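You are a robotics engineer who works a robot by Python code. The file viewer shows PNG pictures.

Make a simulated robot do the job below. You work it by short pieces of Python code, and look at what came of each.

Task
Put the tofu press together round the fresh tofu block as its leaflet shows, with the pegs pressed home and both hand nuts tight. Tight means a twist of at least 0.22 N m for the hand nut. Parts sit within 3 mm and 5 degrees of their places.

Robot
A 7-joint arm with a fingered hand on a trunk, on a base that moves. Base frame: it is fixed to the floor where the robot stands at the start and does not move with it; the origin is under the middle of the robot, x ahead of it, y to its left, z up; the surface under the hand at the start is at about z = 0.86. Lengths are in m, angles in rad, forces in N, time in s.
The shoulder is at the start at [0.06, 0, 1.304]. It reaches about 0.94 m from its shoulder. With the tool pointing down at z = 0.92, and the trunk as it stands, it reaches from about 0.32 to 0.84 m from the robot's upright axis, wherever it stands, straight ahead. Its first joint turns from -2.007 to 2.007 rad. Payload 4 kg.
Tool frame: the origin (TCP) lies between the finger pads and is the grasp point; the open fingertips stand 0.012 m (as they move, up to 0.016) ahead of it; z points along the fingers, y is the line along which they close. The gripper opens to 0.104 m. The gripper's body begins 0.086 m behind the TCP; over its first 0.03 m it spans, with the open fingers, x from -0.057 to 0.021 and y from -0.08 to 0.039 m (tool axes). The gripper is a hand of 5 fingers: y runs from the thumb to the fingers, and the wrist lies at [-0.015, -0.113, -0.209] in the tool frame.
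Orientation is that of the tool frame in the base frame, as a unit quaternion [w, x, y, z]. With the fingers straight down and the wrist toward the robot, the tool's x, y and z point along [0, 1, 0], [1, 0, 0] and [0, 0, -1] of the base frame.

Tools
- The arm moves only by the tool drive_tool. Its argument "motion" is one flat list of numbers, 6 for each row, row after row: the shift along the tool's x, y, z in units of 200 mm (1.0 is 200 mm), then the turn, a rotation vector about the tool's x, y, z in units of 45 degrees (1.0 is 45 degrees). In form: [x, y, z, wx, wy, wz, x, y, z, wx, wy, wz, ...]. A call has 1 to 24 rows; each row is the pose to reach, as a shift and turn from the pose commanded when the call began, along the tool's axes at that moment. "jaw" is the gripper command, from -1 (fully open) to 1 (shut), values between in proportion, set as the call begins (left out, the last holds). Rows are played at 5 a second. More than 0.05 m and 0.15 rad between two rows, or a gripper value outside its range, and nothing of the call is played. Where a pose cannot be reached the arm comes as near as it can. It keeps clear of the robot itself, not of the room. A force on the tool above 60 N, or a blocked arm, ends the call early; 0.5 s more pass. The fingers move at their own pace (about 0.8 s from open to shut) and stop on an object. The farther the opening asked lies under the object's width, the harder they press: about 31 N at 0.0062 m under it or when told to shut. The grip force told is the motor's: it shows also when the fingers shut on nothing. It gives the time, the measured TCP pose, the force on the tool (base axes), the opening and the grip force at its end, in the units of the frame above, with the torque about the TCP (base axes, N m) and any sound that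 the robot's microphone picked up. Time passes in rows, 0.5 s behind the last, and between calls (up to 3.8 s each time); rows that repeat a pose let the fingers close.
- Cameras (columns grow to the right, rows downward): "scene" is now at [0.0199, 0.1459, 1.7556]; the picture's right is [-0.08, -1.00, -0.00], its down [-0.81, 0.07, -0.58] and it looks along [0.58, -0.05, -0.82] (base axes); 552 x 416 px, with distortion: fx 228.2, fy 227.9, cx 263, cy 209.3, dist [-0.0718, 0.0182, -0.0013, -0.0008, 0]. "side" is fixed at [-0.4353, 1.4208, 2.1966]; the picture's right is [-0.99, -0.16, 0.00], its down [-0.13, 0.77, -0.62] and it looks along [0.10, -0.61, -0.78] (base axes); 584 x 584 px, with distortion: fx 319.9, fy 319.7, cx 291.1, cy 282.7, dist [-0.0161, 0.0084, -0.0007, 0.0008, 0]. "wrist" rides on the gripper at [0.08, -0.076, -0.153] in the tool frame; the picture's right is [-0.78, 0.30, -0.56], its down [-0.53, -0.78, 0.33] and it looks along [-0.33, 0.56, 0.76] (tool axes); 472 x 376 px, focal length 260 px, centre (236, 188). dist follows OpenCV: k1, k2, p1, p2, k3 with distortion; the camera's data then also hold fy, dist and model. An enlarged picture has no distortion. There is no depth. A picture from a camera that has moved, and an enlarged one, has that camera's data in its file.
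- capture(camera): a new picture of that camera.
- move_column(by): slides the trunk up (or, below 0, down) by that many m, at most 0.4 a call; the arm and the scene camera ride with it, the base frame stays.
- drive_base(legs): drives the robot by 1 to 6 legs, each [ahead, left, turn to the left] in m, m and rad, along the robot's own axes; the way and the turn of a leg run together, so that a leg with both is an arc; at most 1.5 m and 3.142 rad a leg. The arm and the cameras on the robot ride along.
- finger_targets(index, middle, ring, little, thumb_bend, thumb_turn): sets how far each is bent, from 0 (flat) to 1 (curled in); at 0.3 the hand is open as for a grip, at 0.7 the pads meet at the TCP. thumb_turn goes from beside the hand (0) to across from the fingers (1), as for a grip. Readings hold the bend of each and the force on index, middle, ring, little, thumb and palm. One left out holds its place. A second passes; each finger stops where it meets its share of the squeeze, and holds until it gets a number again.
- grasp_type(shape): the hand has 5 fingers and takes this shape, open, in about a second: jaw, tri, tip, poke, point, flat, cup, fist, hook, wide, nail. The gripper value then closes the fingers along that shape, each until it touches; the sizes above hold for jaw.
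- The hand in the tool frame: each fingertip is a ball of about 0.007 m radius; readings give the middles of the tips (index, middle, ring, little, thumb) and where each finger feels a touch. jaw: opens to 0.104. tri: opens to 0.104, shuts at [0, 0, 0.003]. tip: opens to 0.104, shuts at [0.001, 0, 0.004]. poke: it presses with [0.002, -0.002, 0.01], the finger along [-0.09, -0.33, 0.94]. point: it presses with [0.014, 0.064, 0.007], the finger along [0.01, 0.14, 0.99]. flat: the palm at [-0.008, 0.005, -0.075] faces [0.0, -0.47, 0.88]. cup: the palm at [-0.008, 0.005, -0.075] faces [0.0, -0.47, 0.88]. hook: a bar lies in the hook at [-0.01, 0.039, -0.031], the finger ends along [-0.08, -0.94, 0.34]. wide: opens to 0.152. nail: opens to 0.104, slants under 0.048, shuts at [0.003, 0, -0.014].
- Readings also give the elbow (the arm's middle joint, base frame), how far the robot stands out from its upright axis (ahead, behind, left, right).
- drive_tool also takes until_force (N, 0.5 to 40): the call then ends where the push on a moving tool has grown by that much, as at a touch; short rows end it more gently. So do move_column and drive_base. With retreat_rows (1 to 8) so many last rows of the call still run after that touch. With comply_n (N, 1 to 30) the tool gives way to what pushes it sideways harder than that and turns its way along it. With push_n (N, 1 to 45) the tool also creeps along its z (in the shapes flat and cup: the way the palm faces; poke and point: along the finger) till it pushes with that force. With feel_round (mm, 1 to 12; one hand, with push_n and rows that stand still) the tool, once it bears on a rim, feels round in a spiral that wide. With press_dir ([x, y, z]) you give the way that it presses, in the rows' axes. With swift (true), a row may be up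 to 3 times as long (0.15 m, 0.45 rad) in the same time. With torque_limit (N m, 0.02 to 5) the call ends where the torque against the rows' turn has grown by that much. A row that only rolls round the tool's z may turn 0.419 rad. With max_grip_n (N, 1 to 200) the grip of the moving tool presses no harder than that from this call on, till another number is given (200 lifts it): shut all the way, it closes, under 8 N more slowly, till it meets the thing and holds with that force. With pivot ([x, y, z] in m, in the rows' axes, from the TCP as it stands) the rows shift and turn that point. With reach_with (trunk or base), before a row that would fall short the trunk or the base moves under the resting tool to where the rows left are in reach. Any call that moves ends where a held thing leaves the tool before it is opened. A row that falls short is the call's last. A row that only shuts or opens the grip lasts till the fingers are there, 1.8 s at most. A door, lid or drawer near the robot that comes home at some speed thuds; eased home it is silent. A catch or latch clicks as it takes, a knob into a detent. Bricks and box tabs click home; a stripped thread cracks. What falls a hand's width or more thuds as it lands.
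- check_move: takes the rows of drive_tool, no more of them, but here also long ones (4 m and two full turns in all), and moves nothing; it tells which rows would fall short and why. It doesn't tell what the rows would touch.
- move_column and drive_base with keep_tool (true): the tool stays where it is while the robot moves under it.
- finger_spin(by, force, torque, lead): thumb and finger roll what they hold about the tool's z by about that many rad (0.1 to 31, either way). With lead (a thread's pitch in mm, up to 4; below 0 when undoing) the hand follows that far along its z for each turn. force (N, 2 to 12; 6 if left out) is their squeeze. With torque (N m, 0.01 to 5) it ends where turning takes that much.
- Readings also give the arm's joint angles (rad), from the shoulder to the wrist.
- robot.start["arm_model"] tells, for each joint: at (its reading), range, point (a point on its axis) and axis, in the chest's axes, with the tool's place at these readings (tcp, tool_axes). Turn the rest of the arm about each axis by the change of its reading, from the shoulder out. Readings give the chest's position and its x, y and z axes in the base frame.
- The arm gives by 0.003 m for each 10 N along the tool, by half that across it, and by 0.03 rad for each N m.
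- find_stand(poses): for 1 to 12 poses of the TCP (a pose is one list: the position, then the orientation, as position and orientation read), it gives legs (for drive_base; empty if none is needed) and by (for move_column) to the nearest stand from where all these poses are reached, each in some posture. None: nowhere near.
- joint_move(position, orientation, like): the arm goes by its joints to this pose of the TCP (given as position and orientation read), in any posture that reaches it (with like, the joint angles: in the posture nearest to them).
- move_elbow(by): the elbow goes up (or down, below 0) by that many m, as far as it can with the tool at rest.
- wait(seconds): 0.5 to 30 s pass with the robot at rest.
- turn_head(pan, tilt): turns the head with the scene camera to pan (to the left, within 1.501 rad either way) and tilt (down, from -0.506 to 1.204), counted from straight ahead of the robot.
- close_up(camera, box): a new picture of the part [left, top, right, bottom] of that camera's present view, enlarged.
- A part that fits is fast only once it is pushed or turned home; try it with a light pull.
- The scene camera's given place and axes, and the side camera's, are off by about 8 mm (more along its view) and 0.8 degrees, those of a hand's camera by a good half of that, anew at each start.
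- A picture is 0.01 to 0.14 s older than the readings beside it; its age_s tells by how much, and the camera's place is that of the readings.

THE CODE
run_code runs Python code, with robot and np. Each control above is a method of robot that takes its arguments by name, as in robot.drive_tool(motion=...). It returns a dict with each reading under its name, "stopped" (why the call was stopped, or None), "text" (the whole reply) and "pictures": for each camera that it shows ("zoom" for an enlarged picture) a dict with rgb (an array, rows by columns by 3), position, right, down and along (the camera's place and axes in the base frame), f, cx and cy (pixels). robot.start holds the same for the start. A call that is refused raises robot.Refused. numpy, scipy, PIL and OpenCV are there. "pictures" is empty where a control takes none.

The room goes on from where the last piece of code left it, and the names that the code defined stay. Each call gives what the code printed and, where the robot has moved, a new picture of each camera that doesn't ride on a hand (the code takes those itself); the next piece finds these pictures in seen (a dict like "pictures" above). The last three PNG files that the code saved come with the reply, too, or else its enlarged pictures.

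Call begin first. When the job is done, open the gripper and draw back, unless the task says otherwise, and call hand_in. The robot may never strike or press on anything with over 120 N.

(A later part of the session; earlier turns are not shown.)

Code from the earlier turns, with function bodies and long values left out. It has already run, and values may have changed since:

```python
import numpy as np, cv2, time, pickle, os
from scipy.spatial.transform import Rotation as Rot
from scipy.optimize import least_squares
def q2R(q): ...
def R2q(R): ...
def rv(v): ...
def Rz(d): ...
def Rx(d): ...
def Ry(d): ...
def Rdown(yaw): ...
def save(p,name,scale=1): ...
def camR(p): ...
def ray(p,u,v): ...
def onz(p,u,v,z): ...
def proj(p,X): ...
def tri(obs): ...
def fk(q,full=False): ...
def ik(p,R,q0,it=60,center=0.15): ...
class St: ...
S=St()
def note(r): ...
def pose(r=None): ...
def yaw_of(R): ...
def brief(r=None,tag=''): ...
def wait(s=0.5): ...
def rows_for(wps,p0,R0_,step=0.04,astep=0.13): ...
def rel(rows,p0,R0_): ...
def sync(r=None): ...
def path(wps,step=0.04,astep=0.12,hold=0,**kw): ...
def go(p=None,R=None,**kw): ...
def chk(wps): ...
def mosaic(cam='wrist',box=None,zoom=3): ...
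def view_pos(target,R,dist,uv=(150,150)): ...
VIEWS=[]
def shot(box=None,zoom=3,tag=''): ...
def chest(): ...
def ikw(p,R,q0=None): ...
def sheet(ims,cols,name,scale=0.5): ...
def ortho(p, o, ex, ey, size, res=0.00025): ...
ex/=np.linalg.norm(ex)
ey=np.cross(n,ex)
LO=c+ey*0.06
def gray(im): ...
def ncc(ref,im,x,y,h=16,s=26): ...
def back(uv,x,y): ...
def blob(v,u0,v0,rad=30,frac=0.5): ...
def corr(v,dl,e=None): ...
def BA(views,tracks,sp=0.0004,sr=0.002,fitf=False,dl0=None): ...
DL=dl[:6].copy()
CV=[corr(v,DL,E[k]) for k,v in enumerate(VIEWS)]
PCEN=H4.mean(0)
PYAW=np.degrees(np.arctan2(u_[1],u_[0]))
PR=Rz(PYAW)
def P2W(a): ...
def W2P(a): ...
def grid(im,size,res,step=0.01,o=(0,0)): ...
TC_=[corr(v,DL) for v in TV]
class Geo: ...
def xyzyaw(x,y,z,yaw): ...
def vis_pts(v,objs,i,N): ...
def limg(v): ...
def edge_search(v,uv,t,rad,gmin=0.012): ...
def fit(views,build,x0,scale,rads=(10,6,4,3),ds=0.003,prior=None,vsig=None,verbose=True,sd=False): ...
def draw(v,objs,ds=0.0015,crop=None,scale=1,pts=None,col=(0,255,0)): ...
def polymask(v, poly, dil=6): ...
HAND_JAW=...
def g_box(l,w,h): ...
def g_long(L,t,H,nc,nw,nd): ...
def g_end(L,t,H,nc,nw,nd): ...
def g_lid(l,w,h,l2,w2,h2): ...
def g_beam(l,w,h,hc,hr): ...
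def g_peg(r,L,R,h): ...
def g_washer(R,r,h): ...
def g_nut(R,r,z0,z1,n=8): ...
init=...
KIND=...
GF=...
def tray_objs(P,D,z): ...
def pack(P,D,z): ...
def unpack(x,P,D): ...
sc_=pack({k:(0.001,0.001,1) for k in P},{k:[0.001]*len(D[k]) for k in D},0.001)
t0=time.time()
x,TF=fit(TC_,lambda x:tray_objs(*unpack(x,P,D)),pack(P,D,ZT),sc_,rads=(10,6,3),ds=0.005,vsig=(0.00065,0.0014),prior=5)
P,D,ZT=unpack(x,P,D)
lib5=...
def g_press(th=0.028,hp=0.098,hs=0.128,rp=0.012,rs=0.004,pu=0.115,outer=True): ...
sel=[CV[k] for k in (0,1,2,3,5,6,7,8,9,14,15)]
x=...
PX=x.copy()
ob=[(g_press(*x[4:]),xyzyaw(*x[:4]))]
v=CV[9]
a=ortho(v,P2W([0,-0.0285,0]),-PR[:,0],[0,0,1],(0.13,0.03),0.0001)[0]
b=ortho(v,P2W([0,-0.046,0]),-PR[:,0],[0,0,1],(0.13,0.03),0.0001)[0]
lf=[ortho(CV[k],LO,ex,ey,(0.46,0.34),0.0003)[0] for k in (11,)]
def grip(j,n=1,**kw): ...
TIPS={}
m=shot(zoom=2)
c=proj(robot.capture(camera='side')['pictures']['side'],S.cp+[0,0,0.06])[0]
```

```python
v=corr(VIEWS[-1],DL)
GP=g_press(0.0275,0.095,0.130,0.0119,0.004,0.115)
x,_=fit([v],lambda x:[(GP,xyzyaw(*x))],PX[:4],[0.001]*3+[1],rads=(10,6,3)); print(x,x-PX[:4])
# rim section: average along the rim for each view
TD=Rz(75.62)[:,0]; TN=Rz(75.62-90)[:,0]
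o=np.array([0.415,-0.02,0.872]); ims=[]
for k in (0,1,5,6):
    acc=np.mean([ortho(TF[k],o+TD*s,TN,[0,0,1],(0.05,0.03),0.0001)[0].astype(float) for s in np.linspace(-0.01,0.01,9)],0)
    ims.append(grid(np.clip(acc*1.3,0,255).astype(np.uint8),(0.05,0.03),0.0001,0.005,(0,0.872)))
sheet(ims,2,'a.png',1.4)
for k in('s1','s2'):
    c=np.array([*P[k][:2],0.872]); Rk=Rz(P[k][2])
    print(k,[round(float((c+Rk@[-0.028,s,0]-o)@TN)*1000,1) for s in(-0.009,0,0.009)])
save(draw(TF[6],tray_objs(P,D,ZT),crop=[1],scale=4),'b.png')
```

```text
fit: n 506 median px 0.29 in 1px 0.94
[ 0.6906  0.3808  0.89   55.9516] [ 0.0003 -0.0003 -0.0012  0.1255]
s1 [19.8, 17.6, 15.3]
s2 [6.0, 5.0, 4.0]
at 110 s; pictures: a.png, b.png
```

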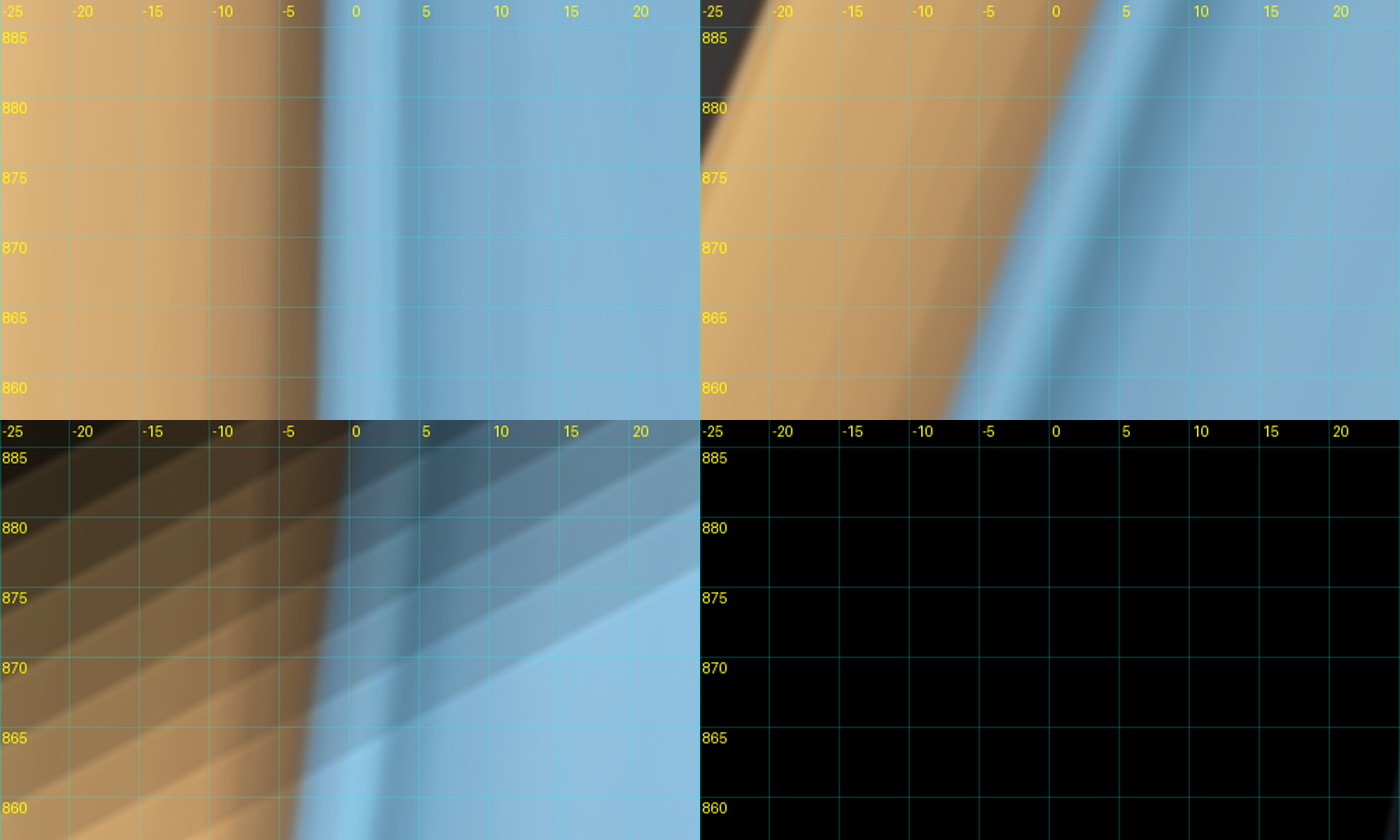

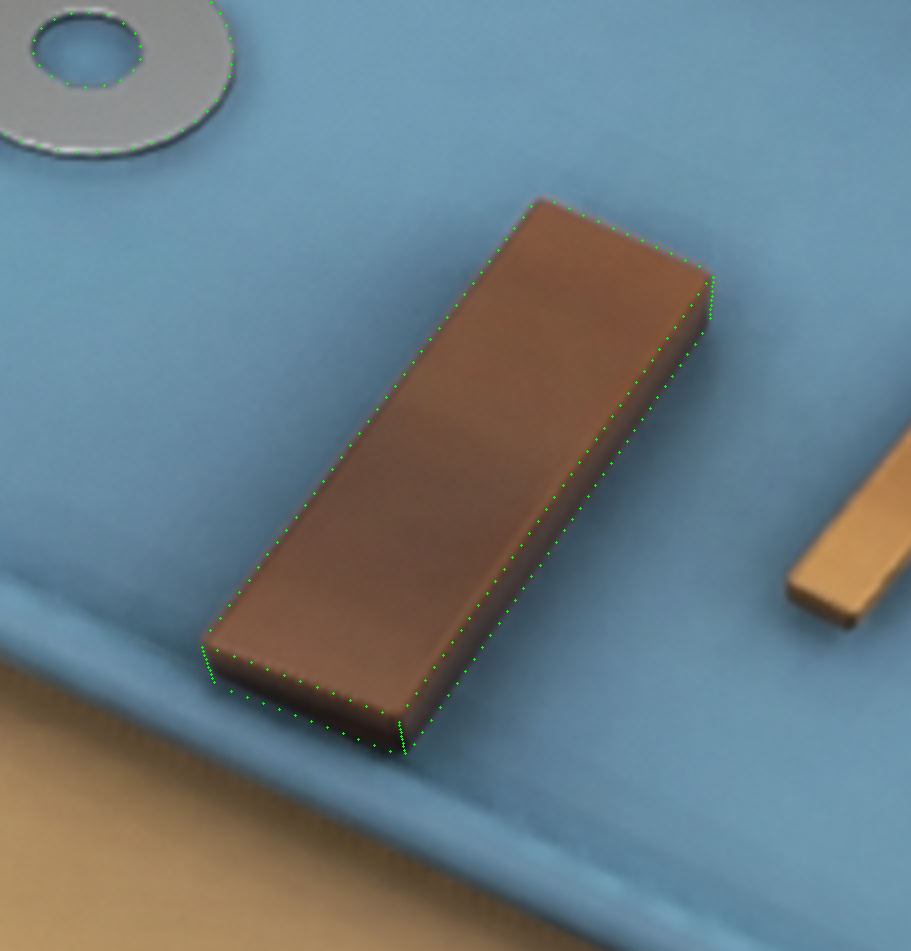

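```python
A=[(v['tcp'][1].T@(v['position']-v['tcp'][0]),v['tcp'][1].T@camR(v)) for v in VIEWS]
CP=np.mean([a[0] for a in A],0); CR=Rot.from_matrix([a[1] for a in A]).mean().as_matrix(); print(CP,np.std([a[0] for a in A],0))
lib6=r'''
def mount(): return CP+CR@DL[:3],CR@rv(DL[3:])
def tcp_of(v):
    cp,cr=mount(); R=camR(v)@cr.T; return np.array(v['position'])-R@cp,R
def toolpix(X):
    cp,cr=mount(); c=(np.atleast_2d(X)-cp)@cr; return c[:,:2]/c[:,2:]*260.2+[236,188]
def handmask(v,dil=5,smin=0.28,blue=True):
    im=cv2.GaussianBlur(v['rgb'],(0,0),1.5).astype(np.float32)/255; h=cv2.cvtColor(im,cv2.COLOR_RGB2HSV)
    wood=(h[...,0]>5)&(h[...,0]<62)&(h[...,1]>smin); bl=(h[...,0]>195)&(h[...,0]<225)&(h[...,1]>0.2)
    m=(~(wood|(bl if blue else False))).astype(np.uint8)
    k=int(v['f']/780*9)|1
    m=cv2.morphologyEx(m,cv2.MORPH_OPEN,np.ones((k,k),np.uint8))
    return cv2.dilate(m,np.ones((2*dil+1,2*dil+1),np.uint8))>0
def look(box=(130,130,330,330),zoom=4,**kw):
    v=corr(shot(list(box),zoom),DL); v['mask']=handmask(v,**kw); VIEWS[-1]['rgb']=VIEWS[-1]['rgb'] if len(VIEWS)<40 else None
    return v
def rvec(R): return Rot.from_matrix(R).as_rotvec()
def nudge(dp=(0,0,0),dR=None,**kw):
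    return go(S.cp+np.array(dp,float),S.cR if dR is None else dR@S.cR,**kw)
def settle(p,R,n=1,tol=0.001):
    for i in range(n):
        pp,RR=pose(); d=np.array(p)-pp; w=rvec(R@RR.T)
        if np.linalg.norm(d)<tol and np.linalg.norm(w)<0.004: break
        nudge(d,rv(w),hold=1)
def jaw_for(w): return 1-2*w/0.104
def grip(j,n=1,**kw): return note(robot.drive_tool(motion=[0.0]*(6*n),jaw=float(j),**kw))
def shape(s): return note(robot.grasp_type(shape=s))
def shade(im,v):
    o=im.copy(); m=cv2.resize(v['mask'].astype(np.uint8),im.shape[1::-1],interpolation=cv2.INTER_NEAREST)>0; o[m]=(o[m]*0.8+[0,0,40]).astype(np.uint8); return o
'''
open('/workdir/lib6.py','w').write(lib6); exec(lib6)
print(toolpix([[0,0,0],[0,0.03,0.015],[0,-0.03,0.015],[0.03,0,0.015],[-0.03,0,0.015]]))
pk=np.array([*P['s2'][:2],0.880]); Rk=Rdown(P['s2'][2]+90)
pl=P2W([0.0145,0,0.012]); Rl=Rdown(PYAW)
print(chk([(pk+[0,0,0.15],Rk),(pk,Rk),(pk+[0,0,0.2],Rk),(pl+[0,0,0.18],Rl),(pl,Rl)]))
print(ikw(pk,Rk),ikw(pl,Rl),S.last['joint angles'])
```

```text
[ 0.0822 -0.0755 -0.1525] [0.0009 0.0012 0.0009]
[[235.5139 236.2483]
 [236.453  209.2889]
 [212.3249 275.3336]
 [194.6328 221.4817]
 [253.29   256.3266]]
every row is in reach
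fingertips at the last pose, as now bent (base frame): [[0.718, 0.422, 0.9], [0.704, 0.384, 0.951], [0.715, 0.373, 0.959], [0.724, 0.366, 0.966], [0.678, 0.363, 0.901]]
(array([ 0.9472,  1.3063,  0.4477,  1.594 ,  0.1488,  0.6656, -2.3011]), np.float64(2.1677797545656835e-16), np.float64(0.7009180782913673)) (array([-0.4047,  1.5006, -0.0281,  0.7345,  0.8481,  0.4869, -1.2485]), np.float64(3.188872858294072e-16), np.float64(0.6995859439012228)) [-0.693, 0.456, -0.602, 2.194, 2.662, 0.054, -2.262]
at 110 s; pictures: scene, side
```

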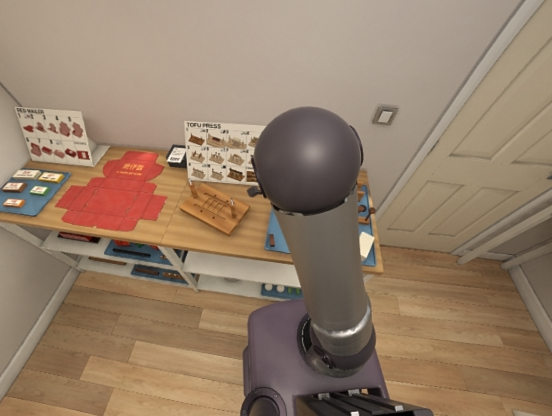

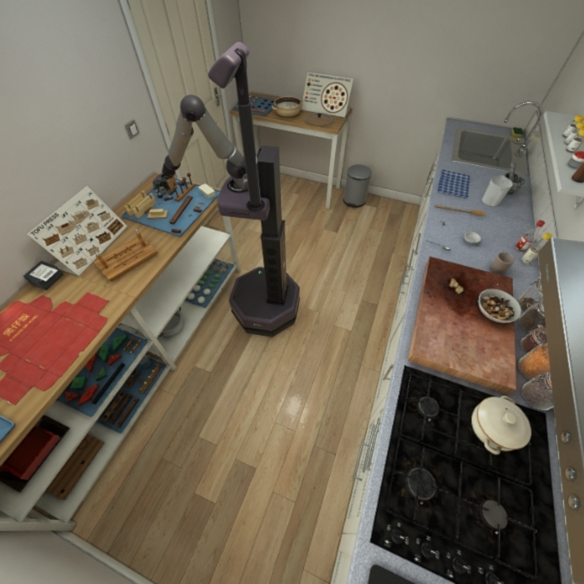

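```python
print(np.std([tcp_of(CV[k])[0]-VIEWS[k]['tcp'][0] for k in range(19)],0),np.mean([tcp_of(CV[k])[0]-VIEWS[k]['tcp'][0] for k in range(19)],0))
def jmove(p,R,like=None):
    kw=dict(like=[float(a) for a in like]) if like is not None else {}
    r=note(robot.joint_move(position=[float(a) for a in p],orientation=R2q(R),**kw)); S.cp,S.cR=np.array(p,float),R
    if r['stopped']: sync()
    return r
shape('tri'); grip(jaw_for(0.032),2)
q,e,mg=ikw(pk+[0,0,0.22],Rk,[0.9,1.0,0.4,1.7,0.1,0.6,-2.2]); print(q,e,mg)
r=jmove(pk+[0,0,0.22],Rk,q); brief(); print(r['joint angles'])
r=go(pk+[0,0,0.04],Rk,hold=2); brief(); print(r['joint angles'],r['elbow'])
v=look((118,110,354,330),4)
ob=tray_objs(P,D,ZT)
save(shade(draw(v,ob),v),'a.png')
```

```text
[0.001  0.0009 0.0009] [ 0.0003  0.0006 -0.    ]
[ 1.2018  0.8559  0.8211  1.7837  0.0143  0.9566 -1.9485] 2.435541875787129e-16 0.7529962583000367
 p [ 0.4335 -0.08    1.0992] yaw 81.98 z [-0.002   0.0001 -1.    ] F [0.5, 0.1, 0.1] T [0.02, -0.01, -0.01] open 0.032 gf 0.1 ff [0.0, 0.0, 0.1, 0.0, 0.0, 0.0] stop None 
[1.203, 0.852, 0.826, 1.789, 0.012, 0.955, -1.943]
 p [ 0.435  -0.08    0.9224] yaw 81.98 z [-0.0019  0.0021 -1.    ] F [0.31, -0.59, -1.2] T [0.05, -0.03, 0.01] open 0.032 gf 0.1 ff [0.1, 0.1, 0.0, 0.0, 0.0, 0.1] stop None 
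[1.084, 1.264, 0.639, 1.669, -0.133, 0.695, -2.047] [0.2258, -0.2452, 1.4113]
at 119 s; pictures: scene, side, a.png
```

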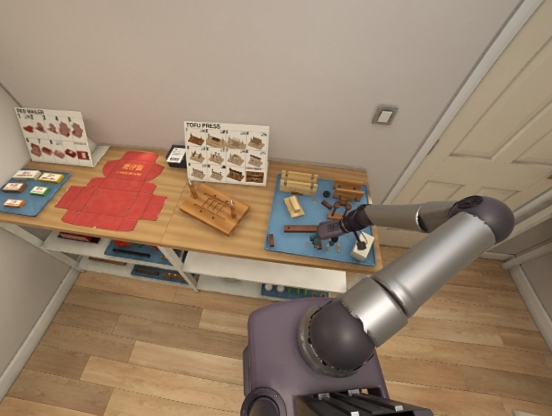

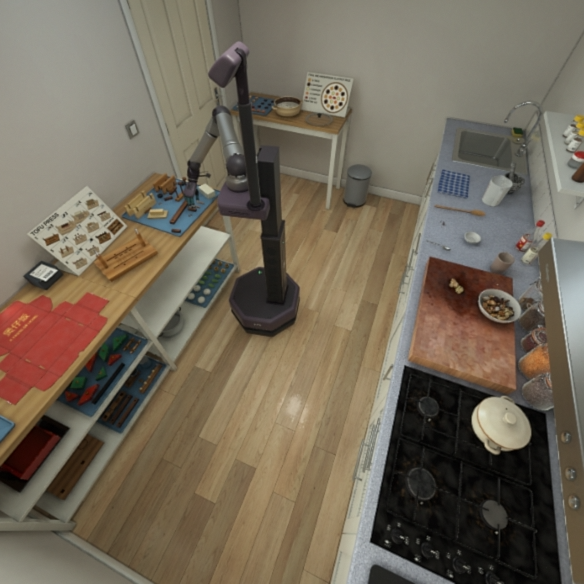

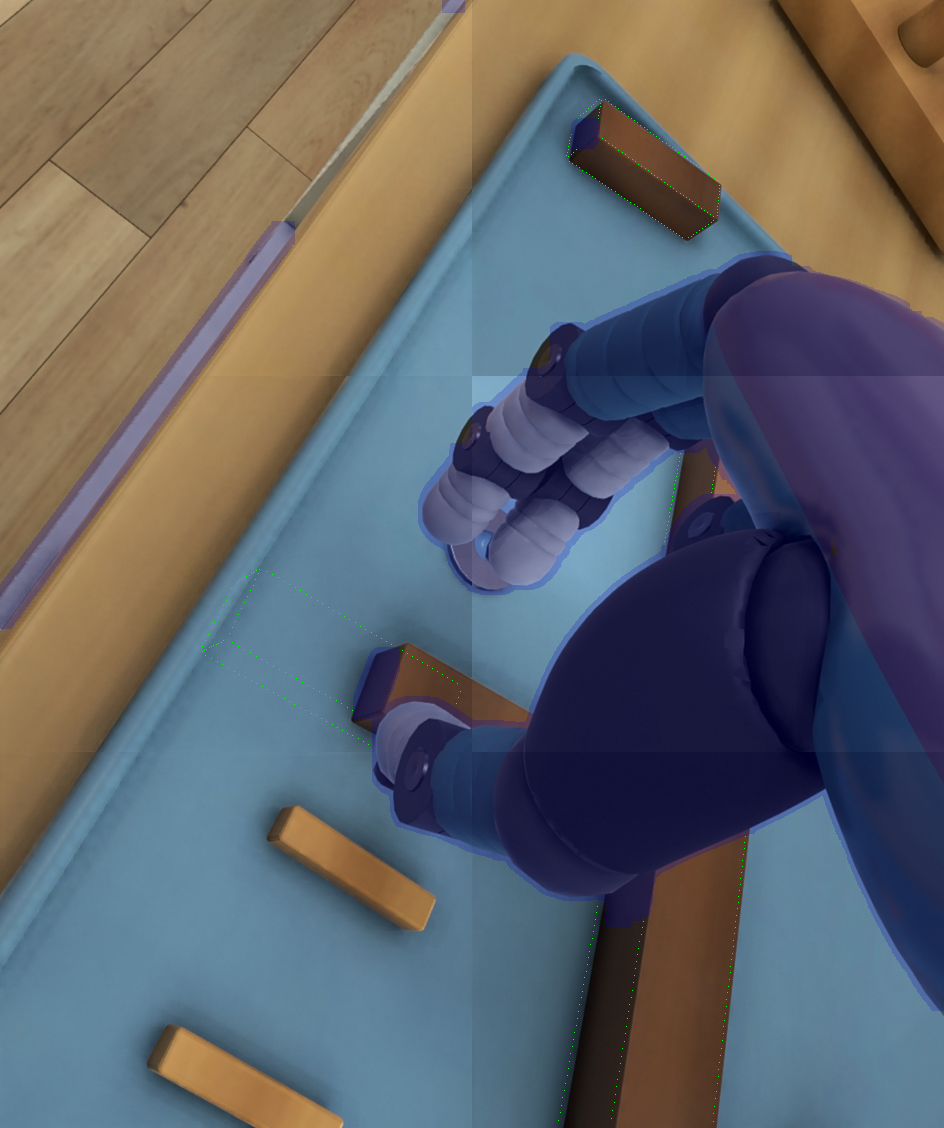

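```python
save(v,'a.png')
r=go(pk+[0.03,-0.06,0.14],Rk,hold=2); brief()
v2=look((0,60,314,376),3)
save(draw(v2,ob),'b.png')
save(robot.close_up(camera='side',box=[150,165,230,245])['pictures']['zoom'],'c.png',1.5)
```

```text
p [ 0.4646 -0.1392  1.0217] yaw 81.74 z [-0.0019  0.0021 -1.    ] F [-0.46, -0.21, 1.05] T [-0.02, 0.02, -0.01] open 0.032 gf 0.0 ff [0.1, 0.0, 0.1, 0.0, 0.1, 0.0] stop None
at 120 s; pictures: scene, side, a.png, b.png, c.png
```

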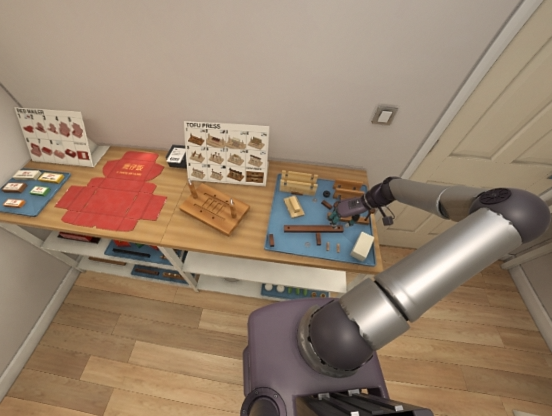

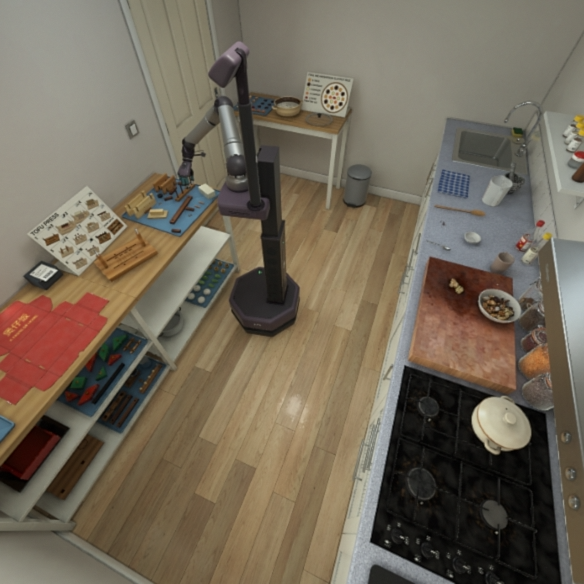

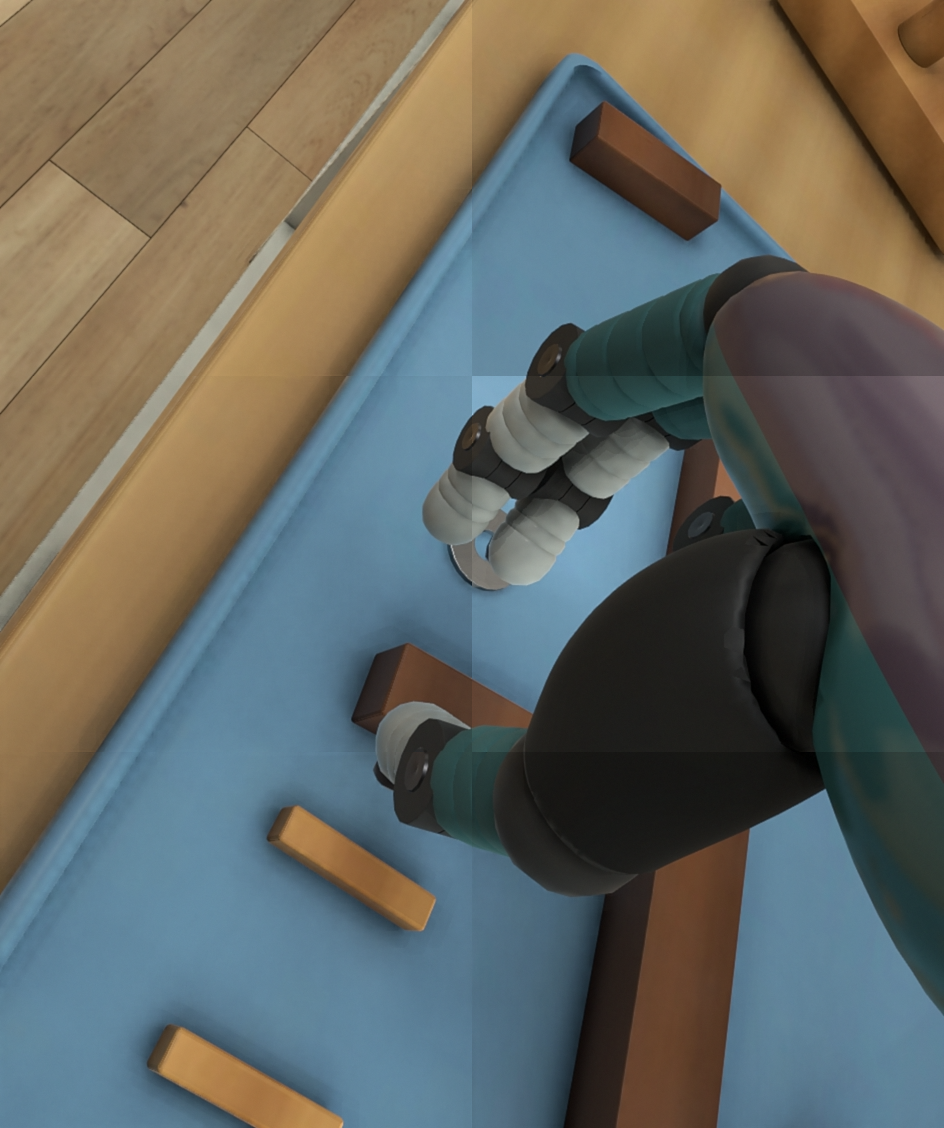

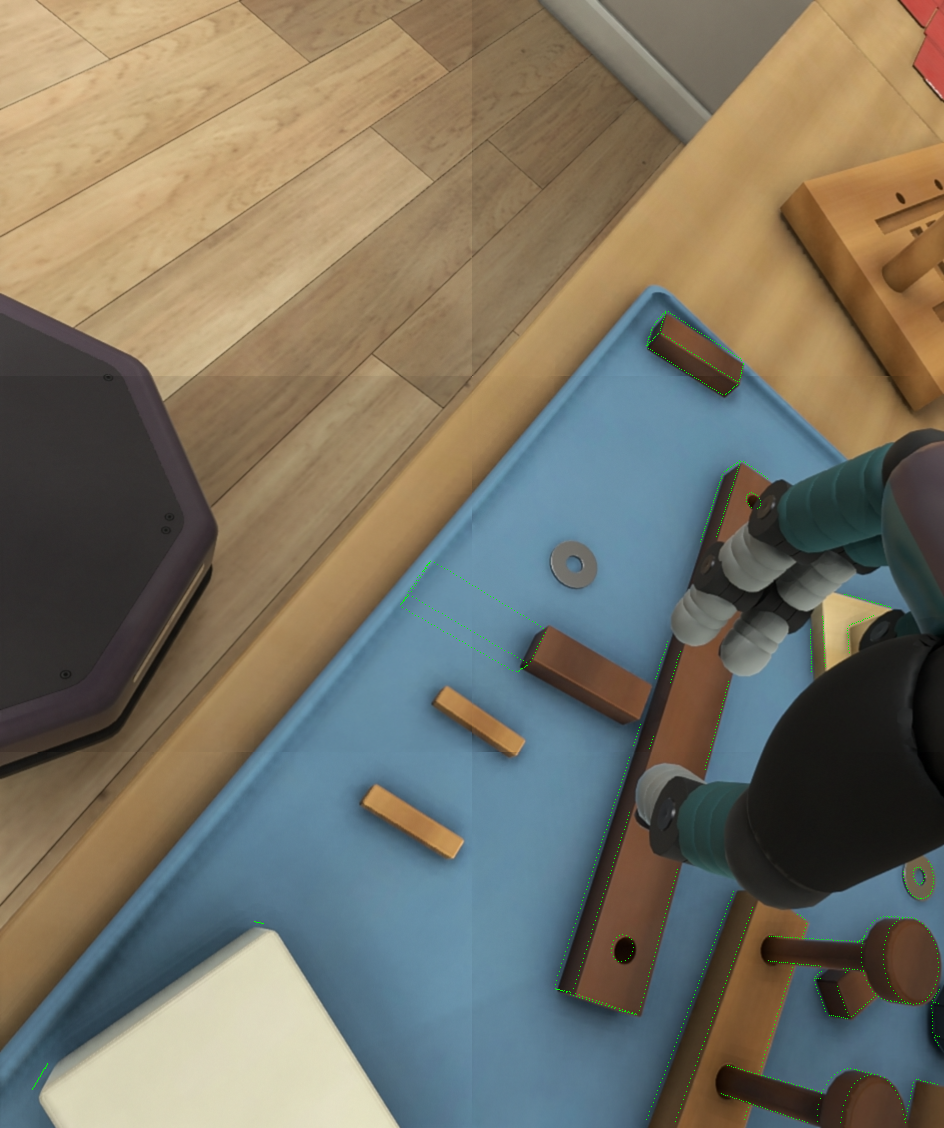

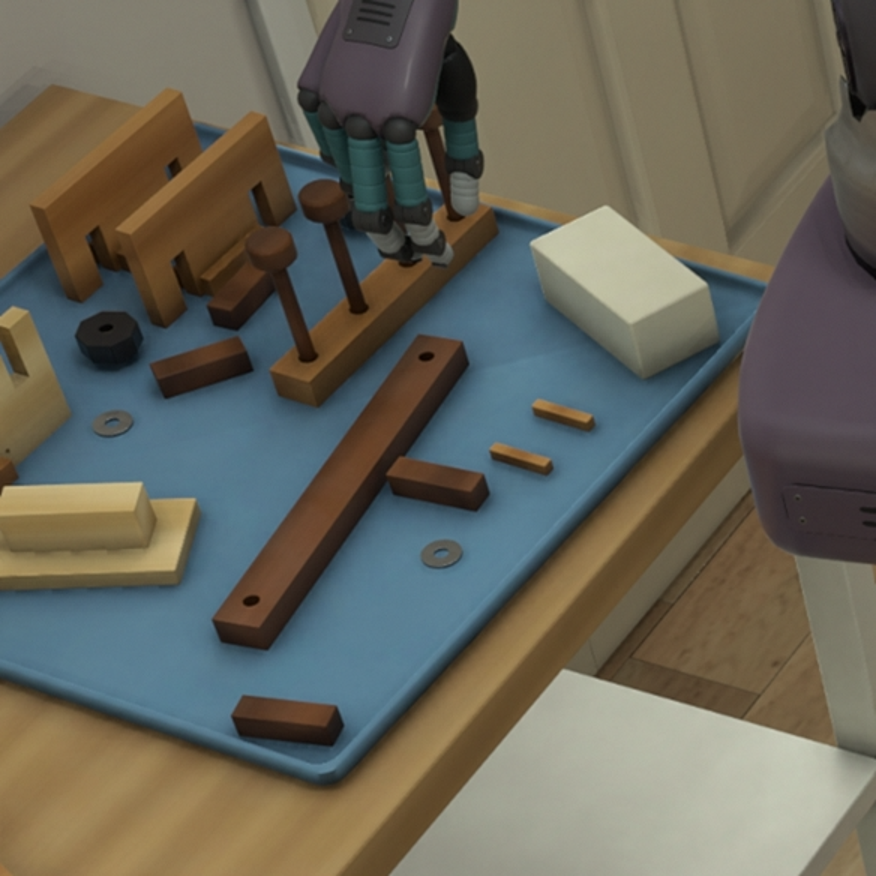

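```python
lib7=r'''
def handmask(v,dil=5,smin=0.28,blue=True,dark=True):
    im=cv2.GaussianBlur(v['rgb'],(0,0),1.5).astype(np.float32)/255; h=cv2.cvtColor(im,cv2.COLOR_RGB2HSV)
    wood=(h[...,0]>3)&(h[...,0]<62)&(h[...,1]>smin); bl=(h[...,0]>195)&(h[...,0]<225)&(h[...,1]>0.2)
    m=(~(wood|(bl if blue else False))).astype(np.uint8)
    k=int(v['f']/780*13)|1
    m=cv2.morphologyEx(m,cv2.MORPH_OPEN,cv2.getStructuringElement(cv2.MORPH_ELLIPSE,(k,k)))
    # keep only what hangs together with the right part of the picture (the hand)
    n,l,st,ce=cv2.connectedComponentsWithStats(m)
    keep=[i for i in range(1,n) if st[i,4]>(v['f']/780)**2*6000]
    m=np.isin(l,keep).astype(np.uint8)
    return cv2.dilate(m,np.ones((2*dil+1,2*dil+1),np.uint8))>0
def refit(name,views,rads=(14,8,4,3),others=True,fitz=False):
    g=GF[KIND[name]](*D[KIND[name]]); oth=[]
    if others:
        for k in P:
            if k!=name and np.hypot(P[k][0]-P[name][0],P[k][1]-P[name][1])<0.2:
                g2=GF[KIND[k]](*D[KIND[k]]); g2.seg=[];g2.circ=[];g2.side=[]; oth.append((g2,xyzyaw(P[k][0],P[k][1],ZT,P[k][2])))
    x,_=fit(views,lambda x:[(g,xyzyaw(x[0],x[1],x[3],x[2]))]+oth,[*P[name],ZT],[0.001,0.001,1,0.001],rads=rads,ds=0.0015,prior=[20,20,20,3 if fitz else 0.02])
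    print('  refit',name,x,'shift mm',((x[:2]-P[name][:2])*1000).round(1),'sd',fit.sd*[1000,1000,1,1000]); return x
'''
open('/workdir/lib7.py','w').write(lib7); exec(lib7)
v['mask']=handmask(v); v2['mask']=handmask(v2)
a=onz(v2,547,626,0.8815); b=onz(v2,651,681,0.8815); c=onz(v2,533,662,0.8815); print(a,b,c)
yw=np.degrees(np.arctan2(*(b-a)[1::-1])); cen=(b+c)/2
P['s2']=np.array([cen[0],cen[1],yw]); x=refit('s2',[v2,v]); P['s2']=x[:3]
x=refit('beam',[v2,v])
pk=np.array([*P['s2'][:2],0.880]); Rk=Rdown(P['s2'][2]+90)
r=go(pk+[0,0,0.03],Rk,hold=2); brief()
v=look((118,140,354,328),4)
x=refit('s2',[v],fitz=True); x=refit('s2',[v])
save(shade(draw(v,tray_objs({**P,'s2':x[:3]},D,ZT)),v),'a.png'); print(tcp_of(v)[0],pose()[0],S.cp)
```

```text
[ 0.4621 -0.074   0.8815] [ 0.5168 -0.0785  0.8815] [ 0.4612 -0.0915  0.8815]
  fit: n 187 median px 0.11 in 1px 0.95
  refit s2 [ 0.4891 -0.0851 -7.3862  0.8661] shift mm [ 0.1 -0.2] sd [0.0748 0.0411 0.1374 0.02  ]
  fit: n 569 median px 0.19 in 1px 0.96
  refit beam [ 0.5418 -0.0733 85.3969  0.8661] shift mm [ 1.2 -0.6] sd [0.0287 0.0559 0.0183 0.0196]
 p [ 0.4921 -0.0863  0.9089] yaw 82.66 z [ 0.0001  0.002  -1.    ] F [0.56, -0.18, -0.62] T [-0.02, -0.03, -0.02] open 0.032 gf 0.1 ff [0.0, 0.1, 0.0, 0.0, 0.0, 0.0] stop None 
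  fit: n 131 median px 0.17 in 1px 0.93
  refit s2 [ 0.4885 -0.0835 -7.3622  0.8649] shift mm [-0.5  1.6] sd [0.1523 0.1816 0.1081 0.4791]
  fit: n 130 median px 0.28 in 1px 0.95
  refit s2 [ 0.4882 -0.084  -7.4372  0.8661] shift mm [-0.9  1.2] sd [0.0508 0.0299 0.1082 0.02  ]
[ 0.4932 -0.0846  0.9094] [ 0.4921 -0.0863  0.9089] [ 0.4891 -0.0851  0.91  ]
at 122 s; pictures: scene, side, a.png
```

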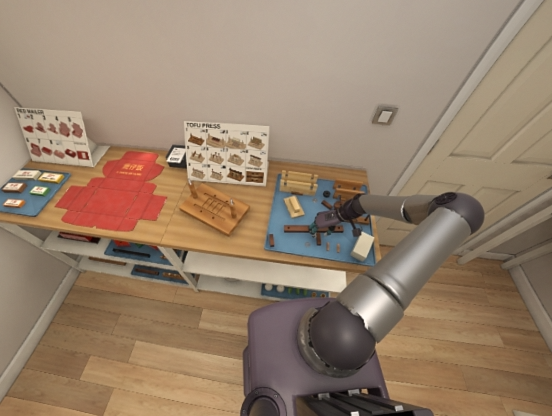

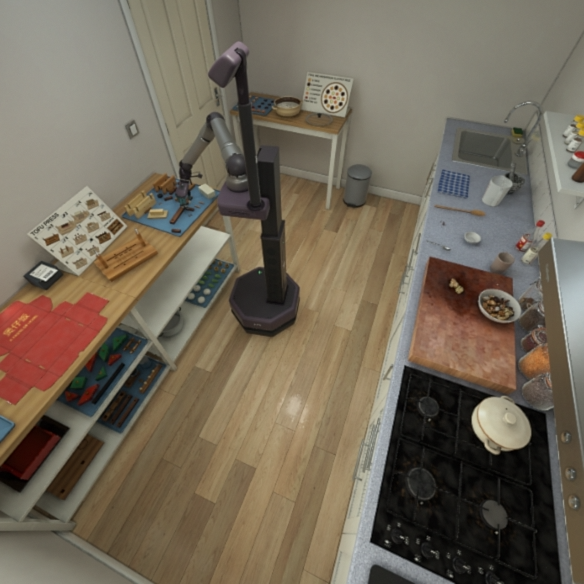

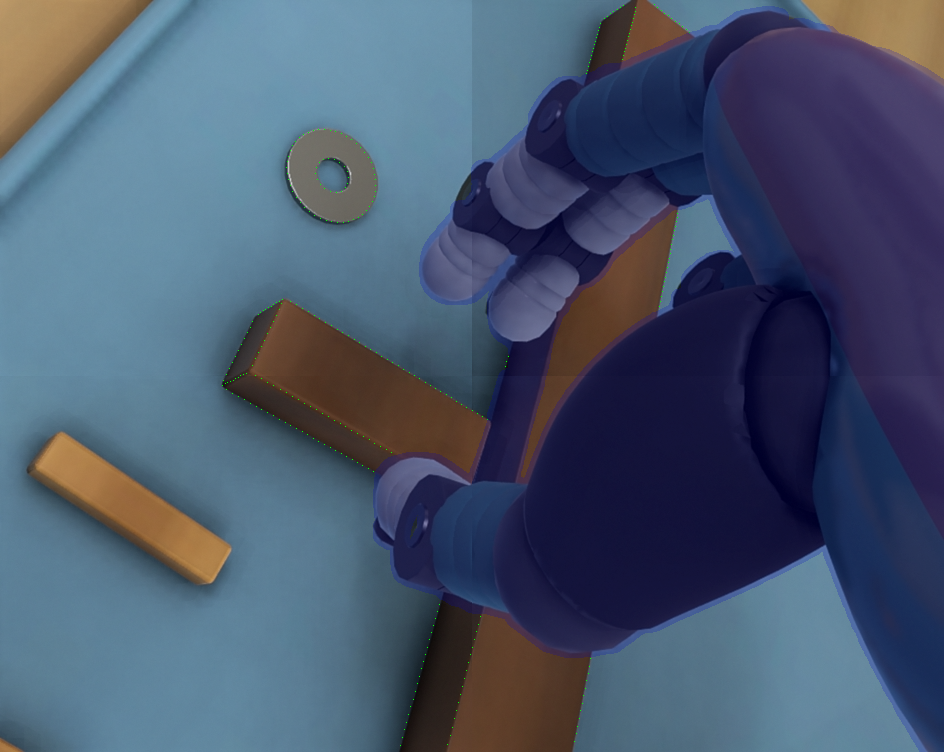

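```python
P['s2']=x[:3]
t,Rt=tcp_of(v)
r=nudge([x[0]-t[0],x[1]-t[1],-0.02],hold=1); brief()
r=nudge([0,0,-0.018],step=0.0015,until_force=2.5); brief(); print(r['text'])
r=wait(0.5); brief()
v=look((118,140,354,328),4)
x=refit('s2',[v],fitz=True); t,Rt=tcp_of(v); print('tcp',t,'tcp above slat bottom',t[2]-x[3],'xy',t[:2]-x[:2])
save(draw(v,tray_objs({**P,'s2':x[:3]},D,x[3]),pts=t+np.array(r['fingertips'])@Rt.T),'a.png')
```

```text
p [ 0.4855 -0.0849  0.8876] yaw 82.66 z [ 0.0001  0.002  -1.    ] F [0.2, 0.2, 0.0] T [-0.02, -0.01, -0.01] open 0.032 gf 0.1 ff [0.1, 0.0, 0.1, 0.1, 0.0, 0.0] stop None 
 p [ 0.4842 -0.083   0.8788] yaw 82.66 z [ 0.0001  0.002  -1.    ] F [0.5, 0.0, 0.0] T [-0.05, 0.0, 0.03] open 0.033 gf 0.1 ff [0.1, 0.0, 0.0, 0.0, 0.1, 0.0] stop stopped in row 10: the force on the tool changed by as much as was asked; the commanded pose now lies on the row's line, as far along as the tool got 
t: 125.1
position: [0.4842, -0.083, 0.8788]
orientation: [0.0, 0.064, 0.998, 0.001]
ft_force: [0.5, 0.0, 0.0]
ft_torque: [-0.05, 0.0, 0.03]
opening: 0.033
gripper_force: 0.1
shape: tri
bend: [0.58, 0.58, 0.95, 0.96, 0.57, 1.0]
finger forces: [0.1, 0.0, 0.0, 0.0, 0.1, 0.0]
fingertips: [[0.0081, 0.0235, 0.0041], [-0.0099, 0.0233, 0.0039], [-0.0247, -0.0073, -0.0548], [-0.0365, -0.0078, -0.061], [-0.0002, -0.0244, 0.0029]]
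joint angles: [0.976, 1.417, 0.632, 1.431, -0.152, 0.756, -2.046]
elbow: [0.2609, -0.2383, 1.3566]
joints allow a turn about the tool's z of: [3.142, -1.92]
trunk travel left (down, up): [-0.884, 0.106]
robot x, y, heading: [0.0075, 0.0505, -0.003]
stands out: [0.54, 0.276, 0.276, 0.361]
chest position: [0.0099, 0.0513, 1.3025]
chest axes: [[1.0, -0.0042, -0.0015], [0.0042, 1.0, 0.0007], [0.0015, -0.0007, 1.0]]
head pan, tilt: [-0.084, 0.955]
stopped in row 10: the force on the tool changed by as much as was asked; the commanded pose now lies on the row's line, as far along as the tool got
 p [ 0.4841 -0.0831  0.879 ] yaw 82.66 z [ 0.0001  0.002  -1.    ] F [0.24, 0.01, 0.37] T [0.01, -0.02, -0.04] open 0.0326 gf 0.0 ff [0.0, 0.0, 0.0, 0.0, 0.0, 0.0] stop None 
  fit: n 67 median px 0.43 in 1px 0.94
  refit s2 [ 0.489  -0.0829 -7.5056  0.8664] shift mm [0.8 1.1] sd [0.6268 0.7247 0.2078 1.4547]
tcp [ 0.4857 -0.0811  0.8791] tcp above slat bottom 0.01272583325630705 xy [-0.0033  0.0018]
at 126 s; pictures: scene, side, a.png
```

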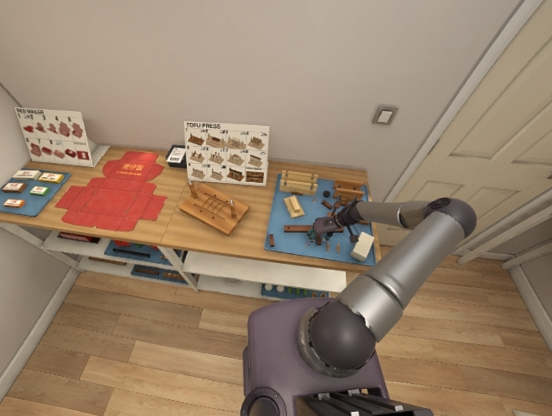

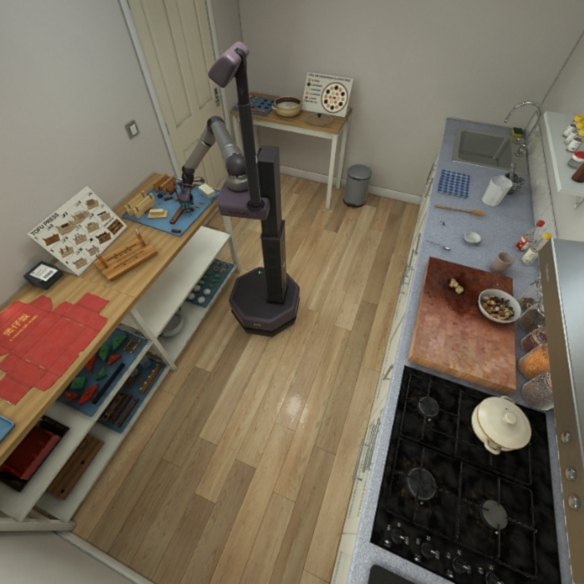

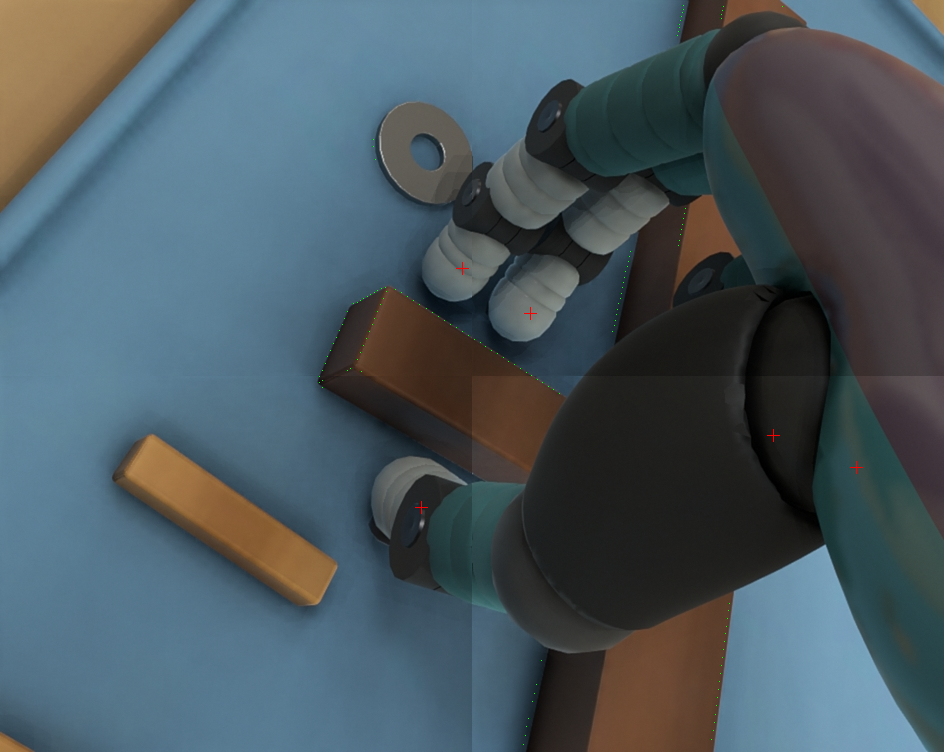

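```python
def tipcircle(v,c0,r0,a0,a1):
    c=np.array(c0,float); r=r0
    for rad in (10,5,3):
        a=np.radians(np.linspace(a0,a1,40)); uv=c+r*np.c_[np.cos(a),np.sin(a)]; t=np.c_[-np.sin(a),np.cos(a)]
        q,n,good,gm=edge_search(v,uv,t,rad)
        s=least_squares(lambda x:np.linalg.norm(q[good]-x[:2],axis=1)-x[2],[*c,r],loss='soft_l1'); c,r=s.x[:2],s.x[2]
    return c,r
ft=np.array(S.last['fingertips']); t,Rt=tcp_of(v)
for k,c0,a0,a1 in [(0,(455,270),30,200),(1,(522,310),20,190),(4,(412,497),175,320)]:
    c,rr=tipcircle(v,c0,33,a0,a1); X=t+Rt@ft[k]; dist=(X-v['position'])@v['along']
    print(k,c,rr,'radius mm',rr*dist/v['f']*1000,'pred',proj(v,X)[0],'diff mm',(c-proj(v,X)[0])*dist/v['f']*1000)
im=cv2.resize(v['rgb'][200:600,340:620],None,fx=3,fy=3,interpolation=cv2.INTER_CUBIC); save(np.clip(im*1.5,0,255).astype(np.uint8),'a.png')
```

```text
0 [454.4483 267.8556] 32.998123003730335 radius mm 6.750914266348056 pred [462.4664 268.4463] diff mm [-1.6404 -0.1209]
1 [520.8315 308.1304] 32.974548237361525 radius mm 6.925646211693547 pred [529.5812 312.7679] diff mm [-1.8377 -0.974 ]
4 [413.4099 498.483 ] 42.67560774275071 radius mm 7.721543936606923 pred [420.7963 506.7147] diff mm [-1.3365 -1.4894]
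at 126 s; pictures: a.png
```

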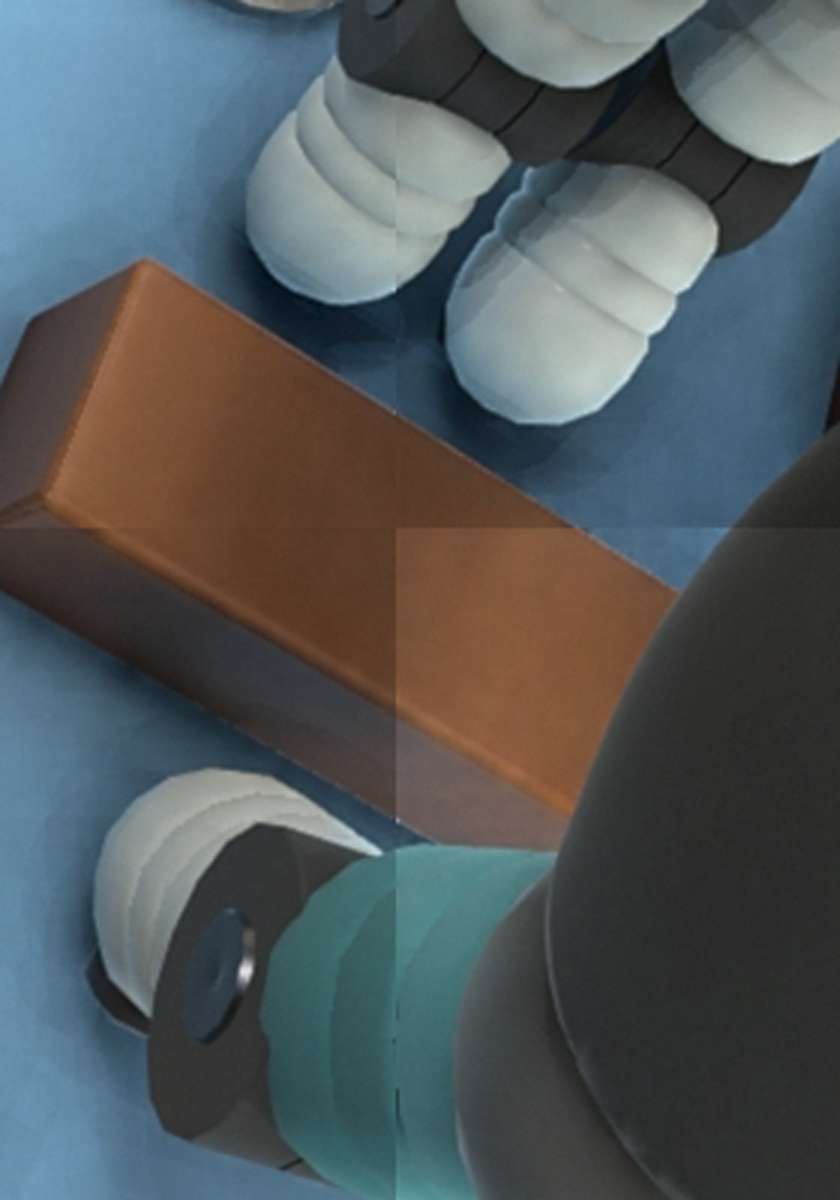

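```python
HOFF=np.array([0.00167,0.00015,0.00063])
def tcp_of(v):
    cp,cr=mount(); R=camR(v)@cr.T; return np.array(v['position'])-R@cp+R@HOFF,R
t,Rt=tcp_of(v); d=np.array([x[0]-t[0],x[1]-t[1],0]); print(d)
r=path([(S.cp+[0,0,0.004]+d*0.5,S.cR),(S.cp+d+[0,0,0.006],S.cR),(S.cp+d+[0,0,0.002],S.cR)],step=0.002,hold=1); brief()
r=grip(1,6,max_grip_n=15); brief(); print(r['fingertips'])
v=look((118,140,354,328),4)
x=refit('s2',[v]); t,Rt=tcp_of(v); print('tcp',t,'tcp above slat bottom',t[2]-x[3],'xy',t[:2]-x[:2])
r=nudge([0,0,0.05],step=0.008,hold=1); brief()
v2=look((118,140,354,328),4)
sheet([draw(v,tray_objs({**P,'s2':x[:3]},D,x[3])),v2],2,'a.png',0.9)
```

```text
[ 0.005  -0.0022  0.    ]
 p [ 0.4878 -0.0867  0.8807] yaw 82.66 z [ 0.0001  0.002  -1.    ] F [0.2, -0.5, -0.1] T [0.01, -0.04, -0.02] open 0.033 gf 0.1 ff [0.0, 0.1, 0.0, 0.1, 0.1, 0.0] stop None 
 p [ 0.4879 -0.0864  0.8803] yaw 82.66 z [ 0.0001  0.002  -1.    ] F [0.15, -0.03, 0.21] T [0.0, 0.01, 0.01] open 0.0129 gf 15.0 ff [7.6, 5.9, 0.0, 0.0, 13.6, 0.0] stop None 
[[0.009, 0.0111, 0.0042], [-0.01, 0.012, 0.004], [-0.0252, -0.0054, -0.0649], [-0.037, -0.0058, -0.0712], [-0.0003, -0.0158, 0.0024]]
  fit: n 71 median px 0.30 in 1px 0.83
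  refit s2 [ 0.488  -0.0862 -4.9225  0.8661] shift mm [-0.2 -2.2] sd [0.0485 0.0617 0.1796 0.02  ]
tcp [ 0.4883 -0.084   0.8795] tcp above slat bottom 0.013469409169574953 xy [0.0003 0.0022]
 p [ 0.4877 -0.0871  0.9293] yaw 82.66 z [ 0.0001  0.002  -1.    ] F [-0.2, 0.0, -0.9] T [0.01, -0.03, -0.01] open 0.0129 gf 15.5 ff [7.6, 5.9, 0.0, 0.0, 13.5, 0.0] stop None
at 132 s; pictures: scene, side, a.png
```

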